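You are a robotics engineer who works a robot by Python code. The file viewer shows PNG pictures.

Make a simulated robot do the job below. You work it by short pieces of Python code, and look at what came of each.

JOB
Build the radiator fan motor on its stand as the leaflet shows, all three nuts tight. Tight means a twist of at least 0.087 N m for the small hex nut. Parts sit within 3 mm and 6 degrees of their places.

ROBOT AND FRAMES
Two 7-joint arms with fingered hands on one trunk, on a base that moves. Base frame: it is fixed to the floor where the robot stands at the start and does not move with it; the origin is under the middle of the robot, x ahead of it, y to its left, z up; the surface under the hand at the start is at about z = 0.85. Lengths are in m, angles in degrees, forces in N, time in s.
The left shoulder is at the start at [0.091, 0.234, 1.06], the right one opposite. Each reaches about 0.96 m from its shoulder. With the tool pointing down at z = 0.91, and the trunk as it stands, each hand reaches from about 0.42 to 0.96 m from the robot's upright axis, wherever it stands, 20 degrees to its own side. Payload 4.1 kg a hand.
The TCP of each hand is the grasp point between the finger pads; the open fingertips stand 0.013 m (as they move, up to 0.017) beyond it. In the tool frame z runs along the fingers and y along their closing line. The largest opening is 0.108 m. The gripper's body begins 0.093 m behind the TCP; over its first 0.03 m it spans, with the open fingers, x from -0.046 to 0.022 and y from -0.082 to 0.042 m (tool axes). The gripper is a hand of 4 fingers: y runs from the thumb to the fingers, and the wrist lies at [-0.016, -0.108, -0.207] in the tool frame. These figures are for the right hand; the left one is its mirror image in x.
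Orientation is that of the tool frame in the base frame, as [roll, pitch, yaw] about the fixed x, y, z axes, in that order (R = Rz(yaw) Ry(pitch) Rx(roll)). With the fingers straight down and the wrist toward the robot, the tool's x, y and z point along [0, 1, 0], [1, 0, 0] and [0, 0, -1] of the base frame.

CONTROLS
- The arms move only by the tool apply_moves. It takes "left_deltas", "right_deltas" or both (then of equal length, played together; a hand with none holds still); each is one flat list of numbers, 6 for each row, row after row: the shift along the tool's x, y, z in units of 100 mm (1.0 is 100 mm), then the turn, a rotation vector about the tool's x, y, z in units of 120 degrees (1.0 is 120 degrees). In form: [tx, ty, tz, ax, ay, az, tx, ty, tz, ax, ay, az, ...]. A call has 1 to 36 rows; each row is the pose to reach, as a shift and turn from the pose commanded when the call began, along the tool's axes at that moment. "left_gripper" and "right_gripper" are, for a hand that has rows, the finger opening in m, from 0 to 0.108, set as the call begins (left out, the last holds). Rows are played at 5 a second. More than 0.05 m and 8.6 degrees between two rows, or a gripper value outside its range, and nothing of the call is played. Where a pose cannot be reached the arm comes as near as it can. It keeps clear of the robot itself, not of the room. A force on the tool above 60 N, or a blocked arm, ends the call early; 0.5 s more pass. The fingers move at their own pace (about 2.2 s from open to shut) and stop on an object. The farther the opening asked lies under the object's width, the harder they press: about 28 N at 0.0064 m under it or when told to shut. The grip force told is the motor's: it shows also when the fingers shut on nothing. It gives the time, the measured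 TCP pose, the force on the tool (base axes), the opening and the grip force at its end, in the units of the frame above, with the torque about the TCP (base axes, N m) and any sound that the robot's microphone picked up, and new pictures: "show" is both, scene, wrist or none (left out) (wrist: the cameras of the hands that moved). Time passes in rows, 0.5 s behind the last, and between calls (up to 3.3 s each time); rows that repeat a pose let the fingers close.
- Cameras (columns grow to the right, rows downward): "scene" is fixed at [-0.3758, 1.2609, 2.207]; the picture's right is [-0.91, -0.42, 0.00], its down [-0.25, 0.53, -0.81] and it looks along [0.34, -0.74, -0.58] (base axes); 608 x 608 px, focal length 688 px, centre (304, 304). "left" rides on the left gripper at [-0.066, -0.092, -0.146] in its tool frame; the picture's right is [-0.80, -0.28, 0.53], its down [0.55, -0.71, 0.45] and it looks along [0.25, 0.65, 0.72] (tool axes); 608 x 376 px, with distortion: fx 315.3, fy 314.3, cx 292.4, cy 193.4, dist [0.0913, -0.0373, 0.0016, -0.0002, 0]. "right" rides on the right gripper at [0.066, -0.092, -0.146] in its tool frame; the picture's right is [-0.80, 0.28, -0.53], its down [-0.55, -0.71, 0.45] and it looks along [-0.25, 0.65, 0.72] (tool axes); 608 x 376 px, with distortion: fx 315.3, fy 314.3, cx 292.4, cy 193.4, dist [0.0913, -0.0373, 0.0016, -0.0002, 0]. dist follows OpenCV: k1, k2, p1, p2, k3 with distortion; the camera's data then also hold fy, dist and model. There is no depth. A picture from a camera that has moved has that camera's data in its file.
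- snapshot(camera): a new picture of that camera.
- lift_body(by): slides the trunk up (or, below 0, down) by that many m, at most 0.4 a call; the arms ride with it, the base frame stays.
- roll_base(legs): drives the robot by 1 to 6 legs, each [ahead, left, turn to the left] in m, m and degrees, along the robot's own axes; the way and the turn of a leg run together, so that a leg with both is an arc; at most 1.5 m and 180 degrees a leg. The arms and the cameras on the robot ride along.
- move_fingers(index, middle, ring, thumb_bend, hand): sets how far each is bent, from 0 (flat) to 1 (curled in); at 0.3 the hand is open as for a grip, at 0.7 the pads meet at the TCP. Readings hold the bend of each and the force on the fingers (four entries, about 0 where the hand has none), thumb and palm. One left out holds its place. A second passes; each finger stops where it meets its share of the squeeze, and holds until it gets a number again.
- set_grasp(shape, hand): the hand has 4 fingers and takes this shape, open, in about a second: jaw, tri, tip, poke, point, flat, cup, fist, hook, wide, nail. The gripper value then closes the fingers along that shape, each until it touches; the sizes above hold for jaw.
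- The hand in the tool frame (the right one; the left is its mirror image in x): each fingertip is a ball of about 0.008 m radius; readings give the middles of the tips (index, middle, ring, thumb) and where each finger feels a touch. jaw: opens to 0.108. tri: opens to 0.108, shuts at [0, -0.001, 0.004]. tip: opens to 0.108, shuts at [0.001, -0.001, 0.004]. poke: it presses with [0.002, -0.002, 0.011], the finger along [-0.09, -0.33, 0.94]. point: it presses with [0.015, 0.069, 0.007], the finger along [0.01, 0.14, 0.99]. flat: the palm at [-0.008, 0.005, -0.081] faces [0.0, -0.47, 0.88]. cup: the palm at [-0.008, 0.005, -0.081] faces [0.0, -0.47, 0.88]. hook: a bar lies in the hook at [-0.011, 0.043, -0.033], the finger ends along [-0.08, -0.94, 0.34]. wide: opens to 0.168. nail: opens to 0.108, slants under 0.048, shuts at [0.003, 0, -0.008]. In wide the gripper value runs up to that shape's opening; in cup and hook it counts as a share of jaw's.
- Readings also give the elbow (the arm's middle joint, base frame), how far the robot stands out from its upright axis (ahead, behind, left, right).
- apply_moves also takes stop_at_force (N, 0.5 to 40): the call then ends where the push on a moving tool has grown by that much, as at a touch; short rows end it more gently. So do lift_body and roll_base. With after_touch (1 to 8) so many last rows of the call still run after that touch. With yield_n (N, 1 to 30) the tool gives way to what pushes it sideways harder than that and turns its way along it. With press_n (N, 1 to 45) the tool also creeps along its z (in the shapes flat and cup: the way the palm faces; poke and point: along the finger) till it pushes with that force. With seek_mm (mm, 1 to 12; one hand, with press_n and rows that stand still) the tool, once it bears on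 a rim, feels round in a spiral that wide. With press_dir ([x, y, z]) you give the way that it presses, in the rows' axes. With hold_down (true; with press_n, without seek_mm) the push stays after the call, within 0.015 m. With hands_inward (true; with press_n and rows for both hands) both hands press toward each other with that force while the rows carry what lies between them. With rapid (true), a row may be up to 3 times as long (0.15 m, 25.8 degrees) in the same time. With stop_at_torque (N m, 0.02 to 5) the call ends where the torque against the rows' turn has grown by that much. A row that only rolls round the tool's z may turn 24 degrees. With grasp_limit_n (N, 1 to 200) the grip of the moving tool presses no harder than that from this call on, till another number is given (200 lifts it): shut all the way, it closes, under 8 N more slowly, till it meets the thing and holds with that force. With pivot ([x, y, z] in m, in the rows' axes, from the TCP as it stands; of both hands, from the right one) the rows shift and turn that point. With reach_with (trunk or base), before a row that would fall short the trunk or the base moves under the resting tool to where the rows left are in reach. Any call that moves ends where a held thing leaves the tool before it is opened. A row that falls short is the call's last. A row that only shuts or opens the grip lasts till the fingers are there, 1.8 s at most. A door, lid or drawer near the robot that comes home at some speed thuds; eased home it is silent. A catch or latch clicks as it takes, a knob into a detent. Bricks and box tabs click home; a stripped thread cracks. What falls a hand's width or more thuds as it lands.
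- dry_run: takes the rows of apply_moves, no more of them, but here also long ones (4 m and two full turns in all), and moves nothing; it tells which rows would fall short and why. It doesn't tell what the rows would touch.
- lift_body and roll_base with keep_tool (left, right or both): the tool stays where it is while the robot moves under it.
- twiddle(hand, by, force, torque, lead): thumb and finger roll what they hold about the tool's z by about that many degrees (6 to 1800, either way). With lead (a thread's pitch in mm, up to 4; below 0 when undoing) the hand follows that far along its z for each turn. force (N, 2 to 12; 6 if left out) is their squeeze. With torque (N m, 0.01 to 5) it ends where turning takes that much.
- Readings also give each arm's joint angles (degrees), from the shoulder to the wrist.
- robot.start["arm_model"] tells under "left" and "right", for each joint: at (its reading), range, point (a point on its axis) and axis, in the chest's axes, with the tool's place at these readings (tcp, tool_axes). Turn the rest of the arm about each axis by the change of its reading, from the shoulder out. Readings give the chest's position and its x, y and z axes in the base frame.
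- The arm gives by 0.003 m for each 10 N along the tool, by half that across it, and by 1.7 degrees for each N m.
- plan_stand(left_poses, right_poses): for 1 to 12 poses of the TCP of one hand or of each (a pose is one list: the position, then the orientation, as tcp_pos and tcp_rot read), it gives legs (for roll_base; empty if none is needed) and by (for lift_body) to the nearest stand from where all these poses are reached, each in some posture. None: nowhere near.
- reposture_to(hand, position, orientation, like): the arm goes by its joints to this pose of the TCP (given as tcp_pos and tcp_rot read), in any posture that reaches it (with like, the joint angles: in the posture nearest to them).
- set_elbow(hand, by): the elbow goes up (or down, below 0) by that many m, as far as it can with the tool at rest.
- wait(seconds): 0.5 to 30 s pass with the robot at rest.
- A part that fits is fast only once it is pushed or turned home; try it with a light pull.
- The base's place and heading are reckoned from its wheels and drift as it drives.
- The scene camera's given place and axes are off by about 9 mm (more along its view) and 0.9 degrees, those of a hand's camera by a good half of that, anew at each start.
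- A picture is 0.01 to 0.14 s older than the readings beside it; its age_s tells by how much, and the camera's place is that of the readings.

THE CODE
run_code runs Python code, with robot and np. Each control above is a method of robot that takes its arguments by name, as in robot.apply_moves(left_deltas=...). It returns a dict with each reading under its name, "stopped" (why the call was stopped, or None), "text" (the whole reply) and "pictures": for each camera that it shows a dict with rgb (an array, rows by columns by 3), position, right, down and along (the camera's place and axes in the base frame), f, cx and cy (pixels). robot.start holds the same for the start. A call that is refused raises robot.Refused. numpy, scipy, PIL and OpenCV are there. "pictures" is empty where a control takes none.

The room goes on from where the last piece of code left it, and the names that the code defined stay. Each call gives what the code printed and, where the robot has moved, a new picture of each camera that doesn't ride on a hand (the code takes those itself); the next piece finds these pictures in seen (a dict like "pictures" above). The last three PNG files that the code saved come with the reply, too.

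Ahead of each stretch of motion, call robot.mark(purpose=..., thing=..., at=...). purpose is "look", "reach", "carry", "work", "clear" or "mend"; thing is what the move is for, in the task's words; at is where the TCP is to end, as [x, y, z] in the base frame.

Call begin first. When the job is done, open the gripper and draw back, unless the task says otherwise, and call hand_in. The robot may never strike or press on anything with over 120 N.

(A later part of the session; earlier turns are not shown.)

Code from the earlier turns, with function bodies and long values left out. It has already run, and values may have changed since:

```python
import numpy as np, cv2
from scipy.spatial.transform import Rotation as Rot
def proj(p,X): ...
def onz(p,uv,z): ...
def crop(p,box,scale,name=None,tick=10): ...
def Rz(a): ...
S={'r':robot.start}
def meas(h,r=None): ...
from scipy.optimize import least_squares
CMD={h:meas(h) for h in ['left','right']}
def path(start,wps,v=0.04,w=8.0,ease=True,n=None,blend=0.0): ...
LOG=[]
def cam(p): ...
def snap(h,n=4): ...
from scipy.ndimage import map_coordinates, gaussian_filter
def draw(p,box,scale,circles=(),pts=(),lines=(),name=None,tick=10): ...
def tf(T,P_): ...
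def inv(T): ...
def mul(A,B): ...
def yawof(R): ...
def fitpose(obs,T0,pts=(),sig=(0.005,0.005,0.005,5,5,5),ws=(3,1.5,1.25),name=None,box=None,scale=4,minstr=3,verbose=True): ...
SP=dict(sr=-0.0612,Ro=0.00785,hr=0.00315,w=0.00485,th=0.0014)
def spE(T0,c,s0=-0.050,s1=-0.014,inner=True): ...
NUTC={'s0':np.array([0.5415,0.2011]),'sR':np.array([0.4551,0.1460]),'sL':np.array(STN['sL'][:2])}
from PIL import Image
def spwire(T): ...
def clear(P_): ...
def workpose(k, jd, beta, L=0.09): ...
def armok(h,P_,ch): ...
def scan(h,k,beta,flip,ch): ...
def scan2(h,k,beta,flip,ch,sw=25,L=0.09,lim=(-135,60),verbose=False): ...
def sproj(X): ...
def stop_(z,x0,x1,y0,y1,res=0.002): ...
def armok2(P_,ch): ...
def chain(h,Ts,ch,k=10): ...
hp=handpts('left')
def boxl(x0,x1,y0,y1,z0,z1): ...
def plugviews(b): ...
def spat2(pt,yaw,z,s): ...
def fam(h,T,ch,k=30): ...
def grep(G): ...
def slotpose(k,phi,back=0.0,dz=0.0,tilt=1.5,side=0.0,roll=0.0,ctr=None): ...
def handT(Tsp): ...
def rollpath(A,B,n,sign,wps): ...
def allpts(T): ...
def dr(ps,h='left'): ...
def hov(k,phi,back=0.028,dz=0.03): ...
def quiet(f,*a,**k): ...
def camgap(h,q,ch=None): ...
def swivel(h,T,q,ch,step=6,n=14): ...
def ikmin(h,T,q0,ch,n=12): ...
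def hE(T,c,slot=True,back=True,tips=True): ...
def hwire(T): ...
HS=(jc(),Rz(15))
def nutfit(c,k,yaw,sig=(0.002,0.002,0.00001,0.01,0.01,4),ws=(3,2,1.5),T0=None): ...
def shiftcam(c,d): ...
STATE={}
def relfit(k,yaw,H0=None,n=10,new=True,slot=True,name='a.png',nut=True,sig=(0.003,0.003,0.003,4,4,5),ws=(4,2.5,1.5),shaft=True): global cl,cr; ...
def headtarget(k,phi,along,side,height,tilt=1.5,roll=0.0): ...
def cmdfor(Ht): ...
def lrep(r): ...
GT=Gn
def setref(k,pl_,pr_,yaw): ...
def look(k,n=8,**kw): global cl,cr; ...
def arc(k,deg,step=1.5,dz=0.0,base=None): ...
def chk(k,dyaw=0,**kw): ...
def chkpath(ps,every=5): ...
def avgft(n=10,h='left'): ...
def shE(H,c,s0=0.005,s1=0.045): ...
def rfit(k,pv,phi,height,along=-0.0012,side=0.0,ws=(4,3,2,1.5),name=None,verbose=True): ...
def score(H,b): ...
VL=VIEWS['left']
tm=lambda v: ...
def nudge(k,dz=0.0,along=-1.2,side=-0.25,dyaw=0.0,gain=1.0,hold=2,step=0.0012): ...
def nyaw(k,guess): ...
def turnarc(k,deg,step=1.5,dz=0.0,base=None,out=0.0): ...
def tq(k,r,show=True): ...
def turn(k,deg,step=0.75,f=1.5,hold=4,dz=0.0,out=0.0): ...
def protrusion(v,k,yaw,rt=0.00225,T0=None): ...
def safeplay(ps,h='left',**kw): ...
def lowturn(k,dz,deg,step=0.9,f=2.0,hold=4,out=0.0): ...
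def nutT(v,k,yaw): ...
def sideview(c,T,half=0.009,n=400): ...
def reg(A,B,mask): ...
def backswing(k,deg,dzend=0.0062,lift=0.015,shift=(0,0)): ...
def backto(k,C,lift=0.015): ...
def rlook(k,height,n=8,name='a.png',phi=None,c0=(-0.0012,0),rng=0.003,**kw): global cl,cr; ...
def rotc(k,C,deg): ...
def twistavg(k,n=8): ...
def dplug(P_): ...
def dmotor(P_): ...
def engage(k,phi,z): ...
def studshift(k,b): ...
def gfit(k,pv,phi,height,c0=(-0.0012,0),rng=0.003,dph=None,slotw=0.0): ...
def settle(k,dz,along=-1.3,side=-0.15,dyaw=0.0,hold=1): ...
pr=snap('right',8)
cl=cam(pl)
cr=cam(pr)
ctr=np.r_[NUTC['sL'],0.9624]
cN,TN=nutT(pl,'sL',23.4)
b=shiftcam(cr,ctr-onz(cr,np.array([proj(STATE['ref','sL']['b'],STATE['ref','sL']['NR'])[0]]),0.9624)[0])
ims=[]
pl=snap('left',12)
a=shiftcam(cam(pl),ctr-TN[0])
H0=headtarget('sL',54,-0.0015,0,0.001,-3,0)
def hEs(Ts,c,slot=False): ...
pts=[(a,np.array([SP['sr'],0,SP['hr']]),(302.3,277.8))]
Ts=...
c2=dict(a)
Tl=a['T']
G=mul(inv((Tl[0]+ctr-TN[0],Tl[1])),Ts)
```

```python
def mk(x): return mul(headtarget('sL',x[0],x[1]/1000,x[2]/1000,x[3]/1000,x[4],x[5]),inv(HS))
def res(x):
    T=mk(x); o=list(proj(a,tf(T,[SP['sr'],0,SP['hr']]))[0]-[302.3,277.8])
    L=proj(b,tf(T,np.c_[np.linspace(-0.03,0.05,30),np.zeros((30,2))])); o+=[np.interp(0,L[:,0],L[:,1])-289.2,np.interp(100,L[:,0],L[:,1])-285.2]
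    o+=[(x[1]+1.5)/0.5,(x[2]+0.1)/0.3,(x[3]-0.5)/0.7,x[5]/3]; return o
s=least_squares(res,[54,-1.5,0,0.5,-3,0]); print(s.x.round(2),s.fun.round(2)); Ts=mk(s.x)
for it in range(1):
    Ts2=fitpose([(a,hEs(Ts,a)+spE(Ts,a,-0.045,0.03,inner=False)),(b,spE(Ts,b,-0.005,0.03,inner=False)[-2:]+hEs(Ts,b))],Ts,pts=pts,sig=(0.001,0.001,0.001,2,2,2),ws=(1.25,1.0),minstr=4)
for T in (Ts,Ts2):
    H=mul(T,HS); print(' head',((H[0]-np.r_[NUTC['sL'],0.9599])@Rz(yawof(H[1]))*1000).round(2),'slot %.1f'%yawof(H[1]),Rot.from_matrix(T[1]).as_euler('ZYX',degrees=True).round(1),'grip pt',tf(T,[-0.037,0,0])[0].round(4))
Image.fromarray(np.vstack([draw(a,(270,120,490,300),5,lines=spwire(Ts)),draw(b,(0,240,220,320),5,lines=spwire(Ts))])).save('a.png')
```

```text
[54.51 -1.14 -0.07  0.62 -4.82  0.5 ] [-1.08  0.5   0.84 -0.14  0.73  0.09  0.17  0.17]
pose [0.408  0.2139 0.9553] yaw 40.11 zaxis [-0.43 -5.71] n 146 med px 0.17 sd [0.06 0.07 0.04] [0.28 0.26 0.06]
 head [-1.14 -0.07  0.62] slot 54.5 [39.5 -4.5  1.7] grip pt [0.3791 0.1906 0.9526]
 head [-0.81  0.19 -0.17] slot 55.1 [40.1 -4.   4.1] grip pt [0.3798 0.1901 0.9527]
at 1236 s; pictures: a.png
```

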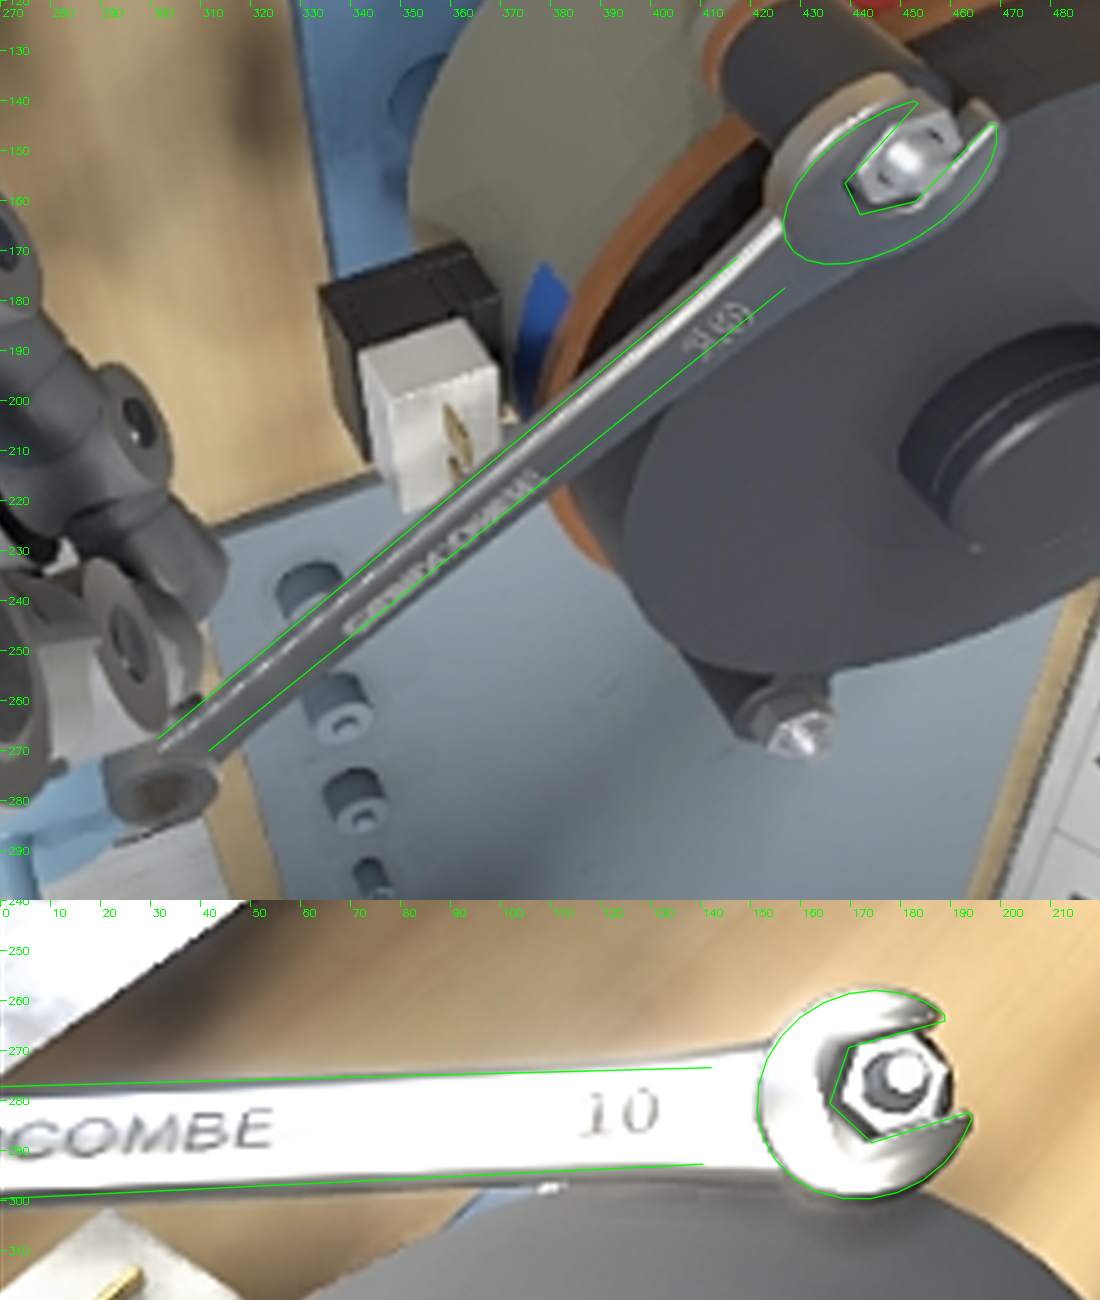

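```python
for r in LOG:
    if r.get('time_s',0)>995 and r['left_shape']=='tri':
        t=r['left_fingertips']; tc=r.get('left_touch')
        print('%.0f'%r['time_s'],'gapI %.1f gapM %.1f'%((t[0][1]-t[3][1])*1000,(t[1][1]-t[3][1])*1000),'tipz',[round(t[i][2]*1000,1) for i in (0,1,3)],'touch z',[round(tc[i][2]*1000,1) if tc and tc[i] else None for i in (0,1,3)],'y',[round(tc[i][1]*1000,1) if tc and tc[i] else None for i in (0,1,3)],r['left_gripper_force'])
```

```text
998 gapI 122.0 gapM 122.4 tipz [4.4, 3.2, 2.6] touch z [None, None, None] y [None, None, None] 0.0
1000 gapI 32.5 gapM 32.5 tipz [3.6, 3.7, 3.0] touch z [None, None, None] y [None, None, None] 0.1
1002 gapI 35.3 gapM 36.2 tipz [4.0, 4.2, 3.1] touch z [None, None, None] y [None, None, None] 0.1
1004 gapI 15.9 gapM 15.8 tipz [4.1, 4.3, 3.3] touch z [4.0, 5.3, 4.3] y [2.2, 1.7, -3.2] 3.1
1005 gapI 15.0 gapM 14.8 tipz [4.1, 3.8, 2.3] touch z [4.2, 4.1, 4.2] y [2.4, 2.1, -1.0] 14.4
1006 gapI 15.0 gapM 14.4 tipz [4.1, 3.7, 2.3] touch z [4.1, 3.8, 3.5] y [3.5, 2.5, -1.0] 14.2
1008 gapI 15.0 gapM 14.2 tipz [4.1, 4.0, 2.3] touch z [3.9, 4.0, 4.1] y [1.7, 2.3, -1.3] 14.1
1012 gapI 15.8 gapM 14.2 tipz [3.7, 4.0, 2.3] touch z [3.6, 4.3, 3.6] y [3.6, 2.3, -0.4] 13.5
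1013 gapI 15.8 gapM 14.2 tipz [3.7, 4.0, 2.3] touch z [4.2, 3.8, 4.1] y [3.0, 2.2, -0.7] 14.4
1017 gapI 15.8 gapM 14.2 tipz [3.7, 4.0, 2.3] touch z [3.7, 4.1, 2.6] y [3.2, 0.9, -0.5] 14.1
1019 gapI 15.8 gapM 14.2 tipz [3.7, 4.0, 2.3] touch z [5.5, 4.2, 3.1] y [3.1, 0.5, -0.3] 13.9
1020 gapI 15.8 gapM 14.5 tipz [3.7, 4.4, 2.3] touch z [4.0, 4.4, 4.5] y [3.8, 1.1, -0.9] 13.7
1022 gapI 15.8 gapM 14.5 tipz [3.7, 4.4, 2.3] touch z [4.8, 4.1, 4.2] y [3.4, 1.4, -0.8] 14.6
1024 gapI 14.2 gapM 14.6 tipz [3.3, 5.1, 2.3] touch z [3.0, 4.5, 3.7] y [1.4, 1.6, -1.7] 13.7
1026 gapI 14.2 gapM 14.6 tipz [3.3, 5.1, 2.3] touch z [2.3, 3.9, 3.5] y [1.8, 1.9, -1.5] 14.2
1027 gapI 15.7 gapM 16.1 tipz [3.3, 5.1, 3.3] touch z [3.5, 3.7, 4.5] y [1.9, 2.2, -1.9] 14.3
1029 gapI 15.7 gapM 16.1 tipz [3.3, 5.1, 3.3] touch z [4.7, 4.9, 4.5] y [2.1, 1.9, -2.2] 14.2
1032 gapI 15.7 gapM 16.1 tipz [3.3, 5.1, 3.3] touch z [4.0, 4.4, 4.0] y [1.9, 1.8, -1.4] 14.1
1037 gapI 16.2 gapM 15.7 tipz [3.5, 3.9, 3.3] touch z [4.5, 4.1, 3.2] y [1.8, 1.7, -2.1] 13.7
1043 gapI 15.9 gapM 15.7 tipz [4.0, 4.1, 3.3] touch z [4.5, 4.2, 4.2] y [2.5, 0.9, -2.3] 14.4
1050 gapI 15.6 gapM 15.3 tipz [3.6, 3.7, 3.3] touch z [2.7, 3.7, 4.2] y [1.9, 1.4, -1.9] 14.2
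1052 gapI 15.6 gapM 15.3 tipz [3.6, 3.7, 3.3] touch z [3.2, 3.7, 3.3] y [2.4, 1.2, -1.8] 13.9
1059 gapI 16.6 gapM 14.9 tipz [4.4, 3.6, 3.1] touch z [4.1, 3.8, 4.4] y [2.1, 0.4, -2.2] 14.3
1063 gapI 13.9 gapM 14.0 tipz [3.9, 3.6, 2.5] touch z [4.2, 4.3, 4.7] y [2.5, 0.7, -2.2] 14.1
1067 gapI 13.1 gapM 13.2 tipz [3.9, 3.6, 2.3] touch z [3.8, 4.2, 3.8] y [2.2, 1.2, -2.1] 14.0
1068 gapI 13.1 gapM 13.4 tipz [3.9, 4.4, 2.3] touch z [4.4, 4.4, 4.3] y [2.7, 0.8, -1.8] 14.3
1070 gapI 14.2 gapM 14.5 tipz [3.9, 4.4, 2.9] touch z [3.5, 3.9, 3.8] y [2.6, 1.0, -1.6] 14.2
1076 gapI 14.0 gapM 14.3 tipz [3.9, 4.4, 3.0] touch z [4.4, 4.0, 3.7] y [1.8, 1.4, -1.2] 14.2
1079 gapI 14.0 gapM 14.3 tipz [3.9, 4.4, 3.0] touch z [4.7, 4.2, 4.1] y [2.1, 1.2, -2.1] 13.8
1085 gapI 14.0 gapM 14.3 tipz [3.9, 4.4, 3.0] touch z [4.5, 4.6, 3.0] y [2.5, 1.6, -2.0] 13.6
1092 gapI 15.2 gapM 13.7 tipz [3.2, 4.3, 3.0] touch z [4.6, 4.0, 3.2] y [3.9, 0.9, -1.0] 14.1
1096 gapI 15.2 gapM 13.5 tipz [3.2, 3.9, 3.0] touch z [4.5, 3.6, 4.0] y [1.5, 1.0, -2.5] 13.9
1098 gapI 14.1 gapM 14.8 tipz [4.4, 4.3, 3.6] touch z [4.0, 4.3, 4.8] y [2.2, 1.1, -2.2] 13.5
1105 gapI 13.6 gapM 12.5 tipz [4.4, 4.3, 3.0] touch z [4.1, 4.0, 4.8] y [2.4, 0.6, -2.9] 14.1
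1113 gapI 14.2 gapM 13.1 tipz [4.4, 4.3, 2.9] touch z [3.0, 4.6, 3.9] y [1.3, 1.5, -2.0] 13.9
1116 gapI 15.2 gapM 14.1 tipz [3.8, 4.0, 2.4] touch z [3.9, 3.4, 3.5] y [2.6, 1.3, -1.1] 14.2
1119 gapI 15.2 gapM 14.1 tipz [3.8, 4.0, 2.4] touch z [4.1, 3.9, 4.2] y [3.3, 1.3, -0.9] 13.7
1126 gapI 15.2 gapM 14.2 tipz [3.8, 4.3, 2.4] touch z [5.2, 3.9, 4.2] y [1.2, 0.7, -2.9] 13.8
1134 gapI 15.2 gapM 14.2 tipz [3.8, 4.3, 2.4] touch z [3.8, 4.1, 4.2] y [2.7, 0.8, -1.0] 13.8
1141 gapI 15.2 gapM 13.6 tipz [3.8, 3.6, 2.4] touch z [3.8, 4.0, 3.7] y [3.0, 0.4, -0.5] 14.0
1145 gapI 14.8 gapM 13.9 tipz [4.2, 3.9, 2.4] touch z [3.8, 4.1, 3.9] y [3.1, 0.9, -1.2] 14.0
1146 gapI 14.8 gapM 13.9 tipz [4.2, 3.9, 2.4] touch z [3.5, 4.4, 4.4] y [3.9, 0.6, -1.1] 14.4
1148 gapI 13.9 gapM 14.7 tipz [3.8, 3.5, 2.4] touch z [4.3, 3.7, 4.6] y [2.0, 1.2, -1.0] 14.5
1149 gapI 13.9 gapM 14.7 tipz [3.8, 3.5, 2.4] touch z [4.5, 3.4, 4.0] y [2.8, 1.2, -1.3] 14.3
1153 gapI 13.9 gapM 14.3 tipz [3.8, 5.1, 2.4] touch z [3.6, 3.9, 3.9] y [1.7, 1.1, -0.4] 14.5
1161 gapI 13.9 gapM 14.3 tipz [3.8, 4.9, 2.4] touch z [4.0, 3.9, 3.8] y [1.9, 1.6, -1.7] 13.7
1168 gapI 13.9 gapM 13.7 tipz [3.8, 4.0, 2.4] touch z [4.2, 4.0, 4.1] y [2.2, 1.4, -1.5] 14.1
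1172 gapI 13.9 gapM 14.4 tipz [3.8, 3.9, 2.4] touch z [3.1, 3.9, 3.4] y [1.9, 0.9, -1.1] 13.5
1174 gapI 13.9 gapM 14.4 tipz [3.8, 3.9, 2.4] touch z [2.3, 4.0, 3.6] y [1.6, 0.9, -0.5] 14.2
1176 gapI 13.9 gapM 14.4 tipz [3.8, 3.9, 2.4] touch z [3.0, 4.3, 2.9] y [1.9, 2.0, 0.1] 14.2
1177 gapI 13.9 gapM 14.4 tipz [3.8, 3.9, 2.4] touch z [2.8, 3.8, 4.9] y [1.8, 1.7, -1.1] 14.0
1178 gapI 13.9 gapM 13.9 tipz [3.8, 3.4, 2.4] touch z [2.9, 3.2, 3.5] y [1.7, 2.4, -0.6] 14.5
1181 gapI 14.1 gapM 13.9 tipz [3.9, 3.4, 2.4] touch z [4.0, 4.5, 3.9] y [2.6, 1.0, -1.6] 13.6
1189 gapI 15.7 gapM 13.9 tipz [4.5, 3.4, 2.4] touch z [3.3, 4.3, 4.8] y [2.9, 1.9, -1.3] 13.3
1194 gapI 15.0 gapM 13.2 tipz [4.1, 5.3, 2.4] touch z [4.3, 4.3, 4.2] y [1.2, 1.3, -1.2] 13.8
1198 gapI 14.9 gapM 14.2 tipz [3.6, 4.0, 2.4] touch z [3.9, 4.5, 4.9] y [2.6, 2.0, -1.1] 14.0
1202 gapI 14.9 gapM 14.0 tipz [3.6, 4.3, 2.4] touch z [3.5, 3.4, 4.0] y [1.5, 1.6, -1.2] 13.9
1206 gapI 14.9 gapM 14.0 tipz [3.6, 4.3, 2.4] touch z [4.1, 4.1, 4.1] y [1.9, 0.8, -1.3] 13.7
1212 gapI 14.8 gapM 14.0 tipz [4.6, 4.3, 2.4] touch z [4.6, 4.4, 4.8] y [1.0, 0.6, -0.8] 14.3
1218 gapI 14.8 gapM 14.0 tipz [4.6, 4.3, 2.4] touch z [3.7, 4.3, 3.6] y [1.6, 1.4, -1.9] 14.3
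1221 gapI 14.8 gapM 14.0 tipz [4.6, 4.3, 2.4] touch z [3.8, 4.5, 4.4] y [1.7, 0.9, -2.0] 14.5
1225 gapI 15.5 gapM 13.5 tipz [4.2, 4.2, 2.4] touch z [5.6, 5.1, 5.2] y [3.9, 1.0, -1.4] 13.9
1227 gapI 15.5 gapM 14.7 tipz [4.2, 3.9, 2.4] touch z [5.4, 5.4, 5.1] y [2.6, 1.1, -0.8] 14.0
1228 gapI 15.5 gapM 14.3 tipz [4.2, 3.3, 2.4] touch z [5.8, 4.6, 5.1] y [3.7, 0.9, -1.0] 14.2
1236 gapI 8.9 gapM 3.4 tipz [3.4, 1.8, 2.3] touch z [None, None, None] y [None, None, None] 14.1
at 1236 s; pictures: none, as the robot has not moved
```

```python
ims=[]
for t in (1017.1,1144.8,1217.5,1225.1,1228.5):
    v=[v for v in VL if abs(tm(v)-t)<0.06][-1]; c=cam(v); c['rgb']=(255*(c['rgb']/255.)**0.6).astype(np.uint8); T=mul(c['T'],GT)
    ims.append(draw(c,(285,195,385,270),5,lines=spwire(T)[3:5],tick=10))
c=dict(a); T=mul(c['T'],GT); ims.append(draw(c,(285,195,385,270),5,lines=spwire(T)[3:5],tick=10))
Image.fromarray(np.vstack([np.hstack(ims[:3]),np.hstack(ims[3:])])).save('a.png')
c=cam(VL[221]); P0=np.array([-0.025,0.003,0.011]); print([ (proj(c,tf(c['T'],P0+d))[0]-proj(c,tf(c['T'],P0))[0]).round(2) for d in np.eye(3)*0.001])
```

```text
[array([-1.44,  0.9 ]), array([-0.64, -1.36]), array([0.77, 0.63])]
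at 1236 s; pictures: a.png
```

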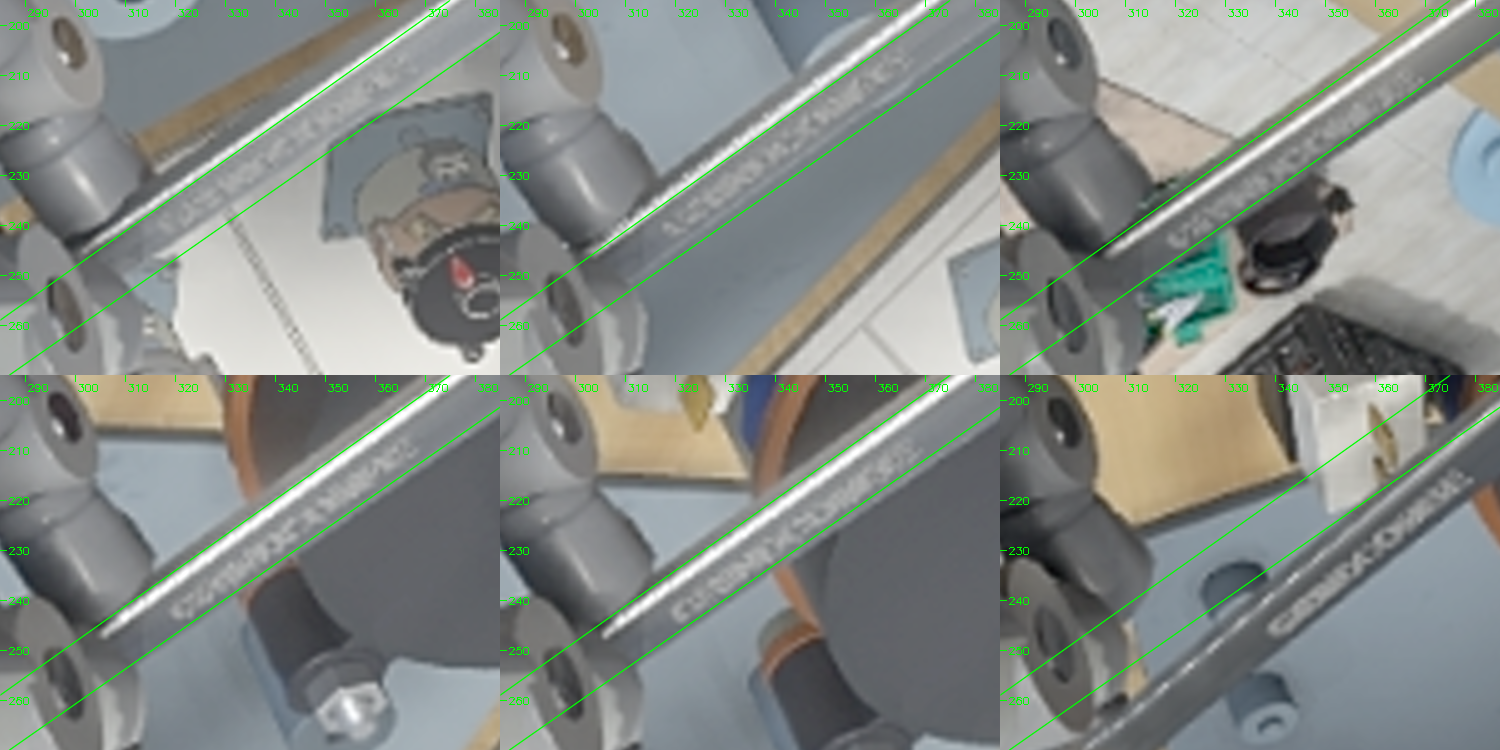

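```python
TSP=(0.5*(Ts[0]+Ts2[0]),Rz(39.8)@Rot.from_euler('y',-4.3,degrees=True).as_matrix()@Rot.from_euler('x',1.0,degrees=True).as_matrix())
GTn=(GT[0]+[0,0,-0.0038],GT[1])
Tt=mul(TSP,inv(GTn)); Tt=(Tt[0]+[0,0,0.001],Tt[1]); D=mul(Tt,inv(a['T'])); Cg=mul(D,meas('left',S['r'])); print('target',Cg[0].round(4),Rot.from_matrix(Cg[1]).as_euler('xyz',degrees=True).round(1),'now',CMD['left'][0].round(4))
pre=(Cg[0]-Cg[1][:,2]*0.016,Cg[1])
ps=[CMD['left']]*2+path(CMD['left'],[pre],0.006,4); ps+=[ps[-1]]
for T in ps+[Cg]: print(T[0].round(3),'shaft in tool',(tf(mul(inv(T),TSP),[-0.037,0,0])[0]*1000).round(0),'plug %.3f'%dplug(tf(T,hp)))
robot.mark(purpose='mend',thing='spanner hanging on the left nut',at=[float(x) for x in Cg[0]])
r=safeplay(ps,left_gripper=0.02); print(r['left_fingertips'],r['left_opening'])
pl=snap('left',8); pr=snap('right',8)
Image.fromarray(np.vstack([crop(pr,(0,150,304,338),4,None,0),(255*(crop(pl,(220,110,524,298),4,None,0)/255.)**0.7)]).astype(np.uint8)).save('a.png')
```

```text
target [0.3729 0.1961 0.9547] [ -95.8    7.7 -141.2] now [0.3582 0.2263 0.967 ]
[0.358 0.226 0.967] shaft in tool [-5. 10. 43.] plug 0.025
[0.358 0.226 0.967] shaft in tool [-5. 10. 43.] plug 0.025
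[0.359 0.224 0.966] shaft in tool [-4.  9. 41.] plug 0.024
[0.36  0.221 0.964] shaft in tool [-3.  7. 37.] plug 0.021
[0.361 0.217 0.962] shaft in tool [-2.  6. 34.] plug 0.019
[0.361 0.214 0.959] shaft in tool [-1.  4. 30.] plug 0.018
[0.362 0.21  0.957] shaft in tool [-1.  2. 26.] plug 0.016
[0.363 0.208 0.956] shaft in tool [-1.  1. 25.] plug 0.016
[0.363 0.208 0.956] shaft in tool [-1.  1. 25.] plug 0.016
[0.373 0.196 0.955] shaft in tool [-1.  1.  9.] plug 0.005
t 1238.8 stop None p [0.3624, 0.2089, 0.9569] track [-0.4  0.5  0.6] F [0.8, 0.0, -0.9] mean None T [-0.01, -0.03, 0.0] gf 0.1 ff [0.0, 0.1, 0.0, 0.1, 0.0, 0.0]
[[-0.01, 0.017, 0.0053], [0.0087, 0.0181, 0.0045], [0.0265, -0.0083, -0.0604], [0.0007, -0.0191, 0.0019]] 0.0187
at 1239 s; pictures: scene, a.png
```

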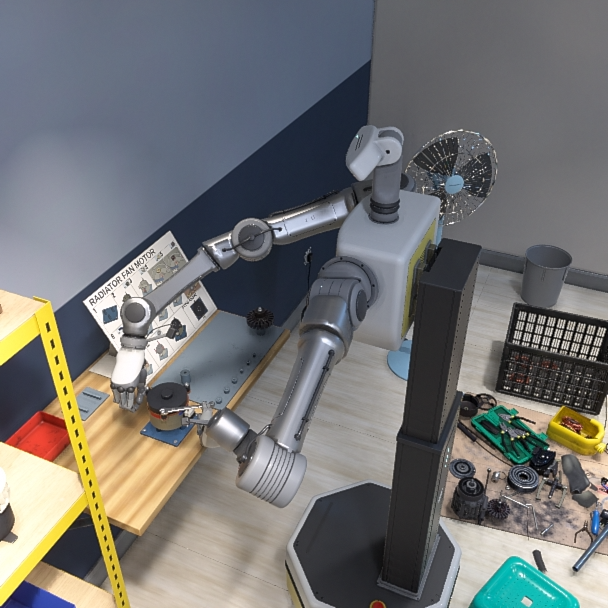

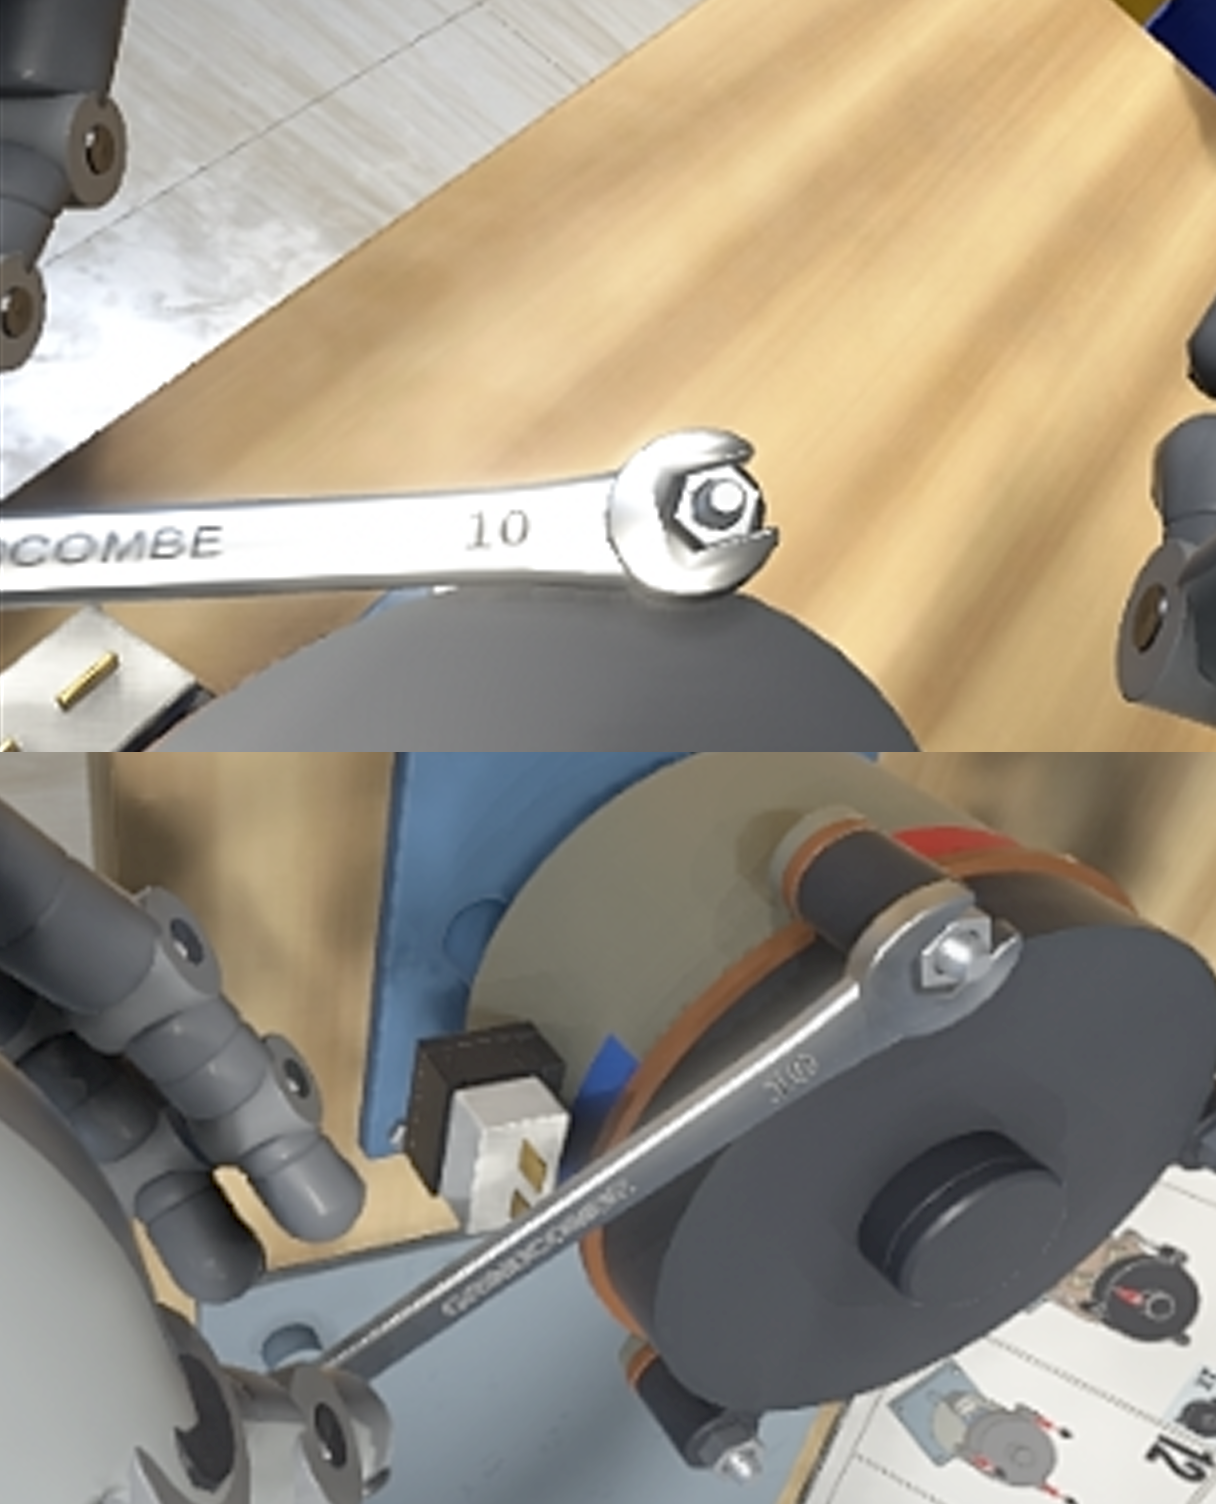

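```python
cN,TN=nutT(pl,'sL',23.4); a2=shiftcam(cam(pl),ctr-TN[0]); a2['rgb']=(255*(a2['rgb']/255.)**0.7).astype(np.uint8); print(TN[0].round(4))
D=mul(Tt,inv(a2['T'])); Cg2=mul(D,meas('left',S['r'])); print(Cg2[0].round(4),Cg[0].round(4))
Image.fromarray(draw(a2,(270,120,490,300),5,lines=spwire(TSP))).save('a.png')
```

```text
[0.453  0.2568 0.9624]
[0.3723 0.1969 0.9562] [0.3729 0.1961 0.9547]
at 1239 s; pictures: a.png
```

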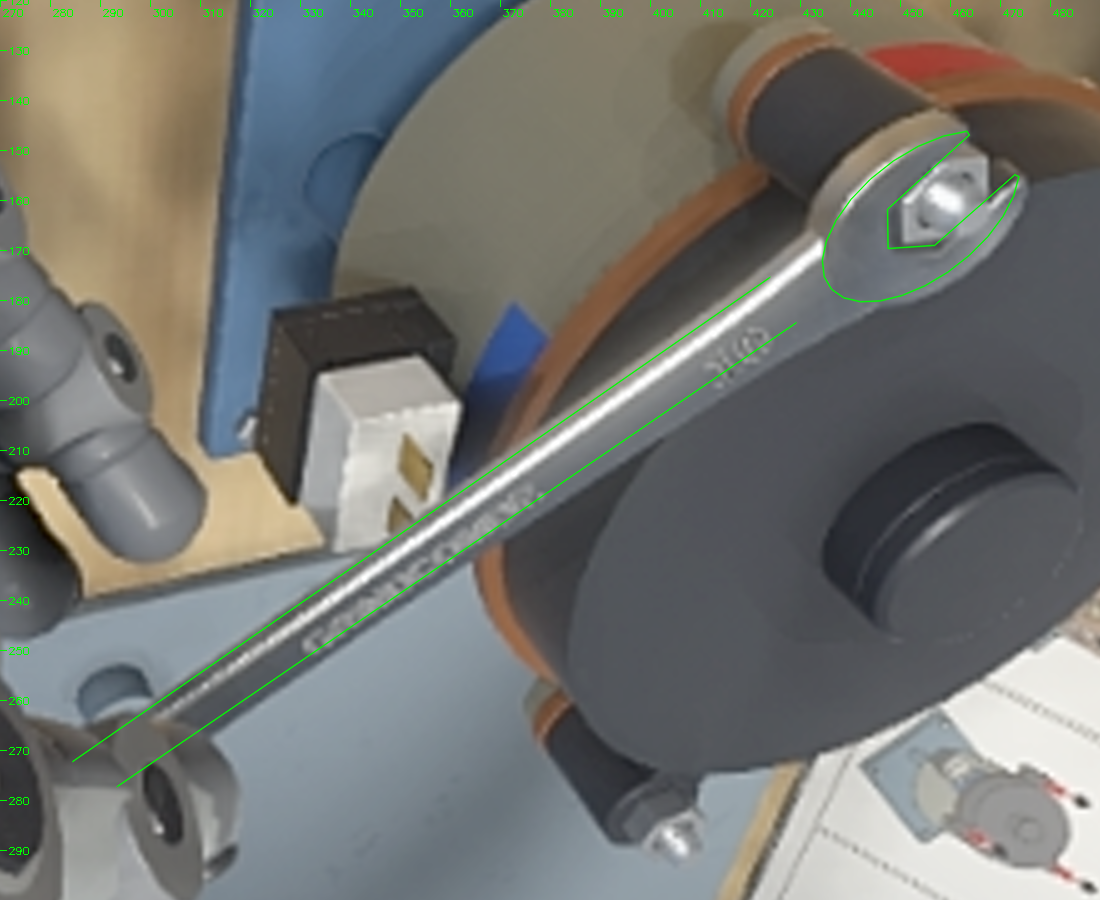

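```python
Cg3=(np.array([0.3729,0.1961,0.9552]),Cg[1])
ps=path(CMD['left'],[Cg3],0.004,4); ps+=[ps[-1]]
r=safeplay(ps,stop_at_force=2.5)
pl=snap('left',8); cN,TN=nutT(pl,'sL',23.4); a2=shiftcam(cam(pl),ctr-TN[0]); a2['rgb']=(255*(a2['rgb']/255.)**0.7).astype(np.uint8); print(TN[0].round(4))
print('shaft in tool',(tf(mul(inv(a2['T']),TSP),[-0.037,0,0])[0]*1000).round(1),'wanted',(tf(GTn,[-0.037,0,0])[0]*1000).round(1))
Image.fromarray(draw(a2,(270,120,490,300),5,lines=spwire(TSP))).save('a.png')
```

```text
t 1240.2 stop None p [0.3731, 0.1972, 0.9553] track [0.2 1.1 0.1] F [0.0, 1.0, -0.1] mean None T [0.01, 0.03, 0.02] gf 0.0 ff [0.1, 0.1, 0.0, 0.0, 0.1, 0.1]
[0.4524 0.2568 0.9624]
shaft in tool [0.2 1.5 7.7] wanted [-0.4  1.2  7.5]
at 1240 s; pictures: scene, a.png
```

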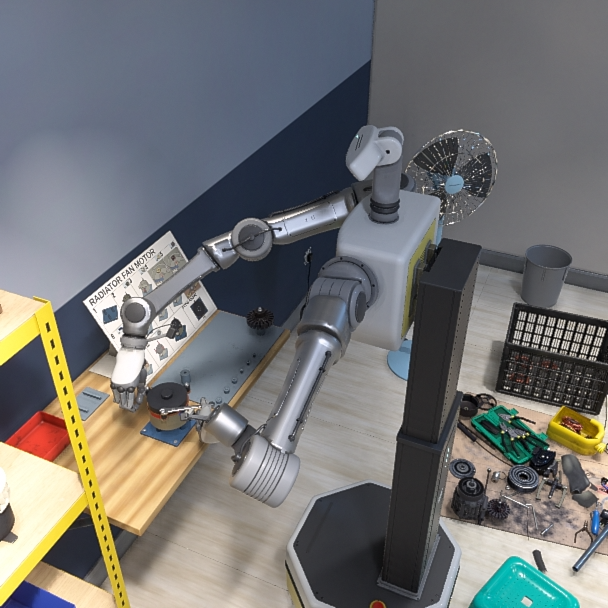

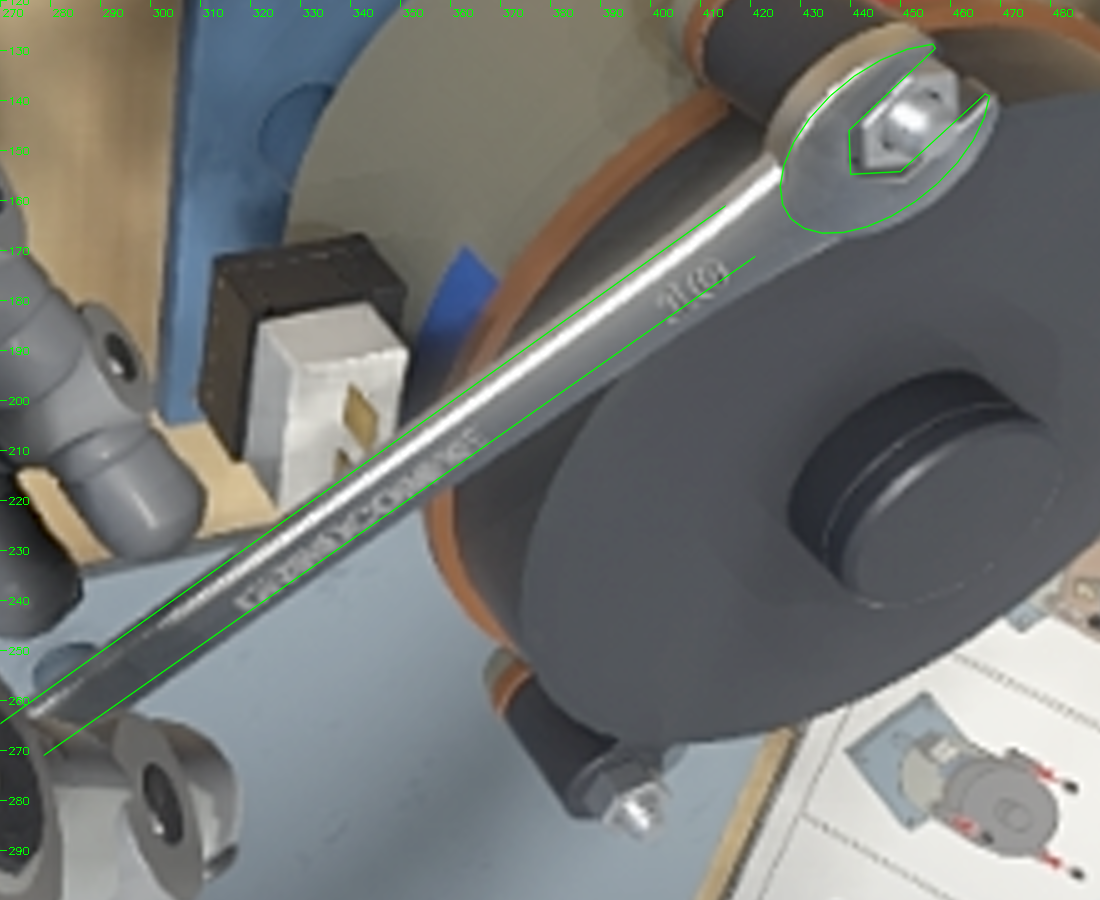

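```python
r=safeplay([CMD['left']]*3,left_gripper=0.0,grasp_limit_n=3); print(r['left_fingertips'],r.get('left_touch'),r['left_opening'])
def gripview(name='b.png'):
    ims=[]
    for v in ([v for v in VL if abs(tm(v)-1017.1)<0.06][-1],snap('left',8)):
        c=cam(v); c['rgb']=(255*(c['rgb']/255.)**0.6).astype(np.uint8); T=mul(c['T'],GT0); ims.append(draw(c,(285,195,385,270),5,lines=spwire(T)[3:5],tick=10))
    Image.fromarray(np.hstack(ims)).save(name)
GT0=GT; gripview()
H=rlook('sL',0.0,phi=54.5)
```

```text
t 1241.9 stop None p [0.3729, 0.1972, 0.9553] track [0.  1.1 0.1] F [0.5, 1.0, 0.0] mean [0.22, 0.23, 0.23] T [0.01, -0.03, 0.0] gf 2.7 ff [0.0, 0.0, 0.1, 0.0, 0.0, 0.1]
[[-0.01, 0.0035, 0.0045], [0.0088, 0.005, 0.0025], [0.0272, -0.007, -0.0651], [-0.0007, -0.0072, 0.0026]] None 0.0
slot (by hand) 54.5 along -0.44 side 0.53 (assumed height 0.0)
at 1242 s; pictures: scene, b.png, a.png
```

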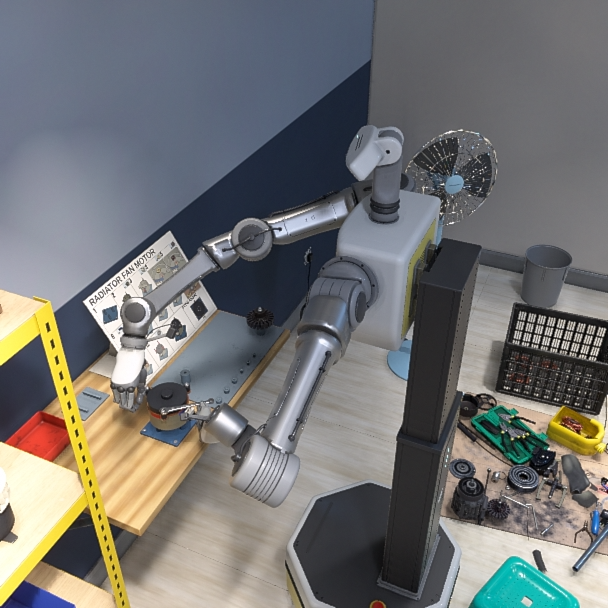

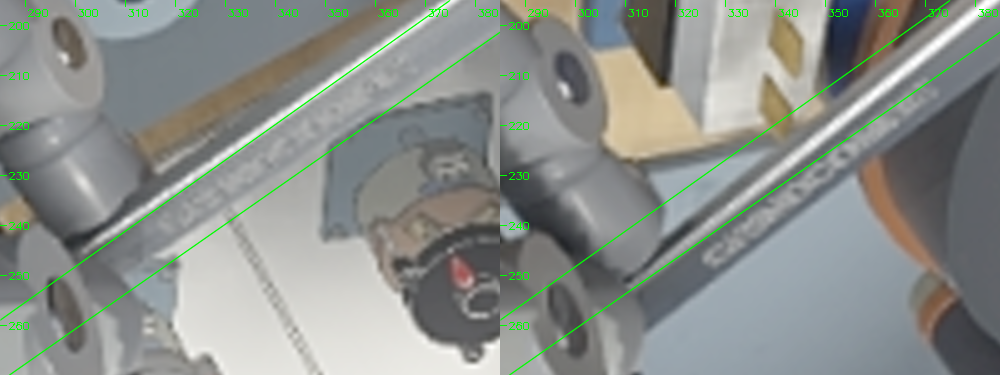

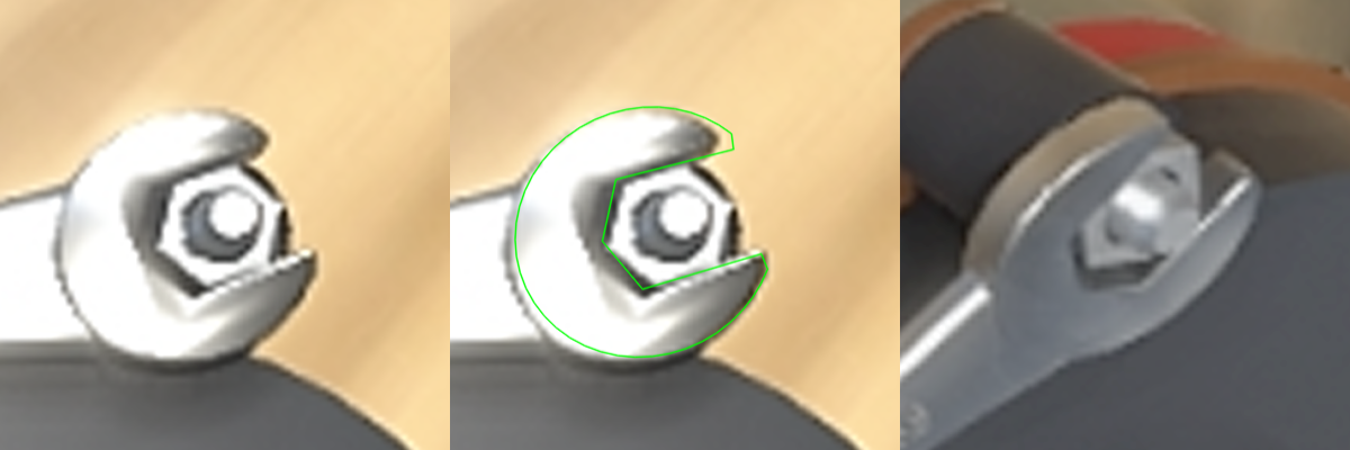

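```python
vo=[v for v in VL if abs(tm(v)-1240.2)<0.06][-1]; vn=snap('left',12); ims=[]
for v in (vo,vn,VL[221]):
    c=cam(v); c['rgb']=(255*(c['rgb']/255.)**0.6).astype(np.uint8); L=[]
    for i in (0,1,3):
        X=tf(c['T'],np.array(v['reading']['left_fingertips'][i]))[0]; d=X-c['position']; d/=np.linalg.norm(d); e1=np.cross(d,[0,0,1]); e1/=np.linalg.norm(e1); e2=np.cross(d,e1); t=np.radians(np.arange(0,361,10))
        L.append(X+0.008*(np.cos(t)[:,None]*e1+np.sin(t)[:,None]*e2))
    ims.append(draw(c,(255,195,345,300),6,lines=L,tick=10))
Image.fromarray(np.hstack(ims)).save('a.png')
pr=snap('right',8); b=shiftcam(cam(pr),ctr-onz(cam(pr),np.array([proj(STATE['ref','sL']['b'],STATE['ref','sL']['NR'])[0]]),0.9624)[0])
Image.fromarray(draw(b,(0,240,220,330),6,lines=spwire(TSP))).save('b.png')
```

```text
at 1242 s; pictures: a.png, b.png
```

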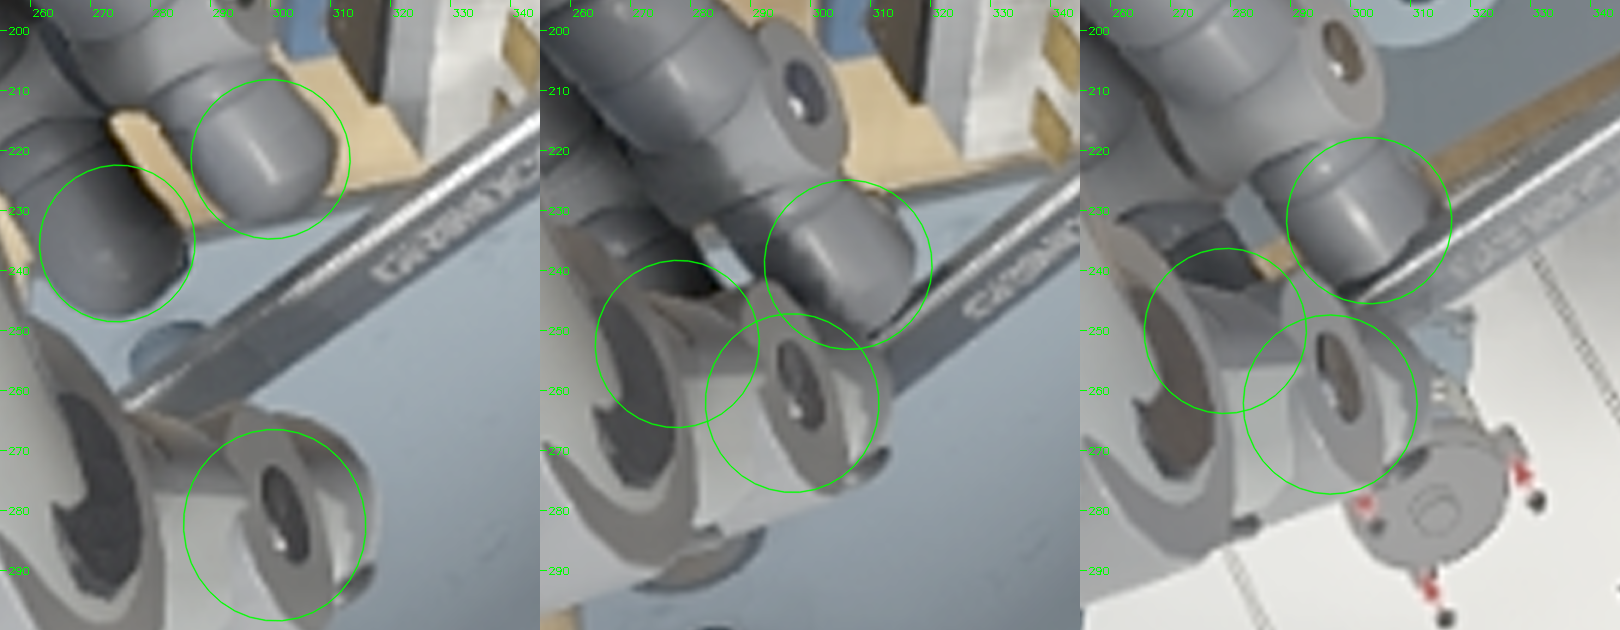

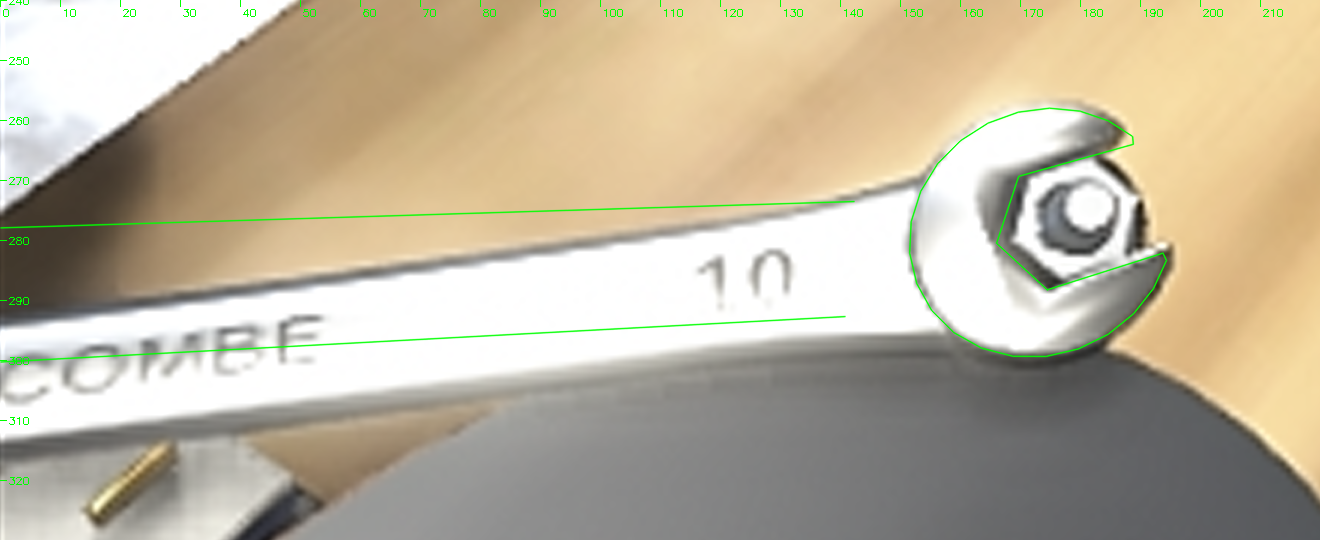

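```python
cN,TN=nutT(vn,'sL',24); a=shiftcam(cam(vn),ctr-TN[0]); a['rgb']=(255*(a['rgb']/255.)**0.7).astype(np.uint8); print(TN[0].round(4),yawof(TN[1]))
g=a['rgb'].astype(float).mean(2)
def vedge(c,u,v0,v1,sign=None):
    g=c['rgb'].astype(float); vs=np.arange(v0,v1,0.1); f=lambda vv:np.stack([np.mean([map_coordinates(g[...,j],[vv,0*vv+u+du],order=3) for du in (0,)],0) for j in range(3)],1)
    d=np.linalg.norm(f(vs+0.6)-f(vs-0.6),axis=1); return vs[d.argmax()]
Image.fromarray(np.vstack([crop(a,(300,150,440,265),8,None,5)])).save('a.png')
for u in (0,20,40): print(u,b['rgb'][285:320,u+2].mean(1).round().astype(int))
```

```text
[0.4523 0.257  0.9624] 26.887568185556095
0 [ 56  56  56  56  57  58  59  63  79 128 255 255 249 235 218 146 148 200
 224 241 246 185 201 255 255 255 255 255 179  96  94  95 130 161 169]
20 [123 124 128 131 137  97 103 203 255 255 254 245 223 214 215 229 244 255
 255 255 255 255 254 255 255 228 130 114 109 124 152 160 153 109 185]
40 [186 195 165 113 162 255 255 255 255 205 144 191 179 176 254 250 234 255
 255 255 255 255 255 184 140 131 112 127 158 151 172 166 188 188 187]
at 1242 s; pictures: a.png
```

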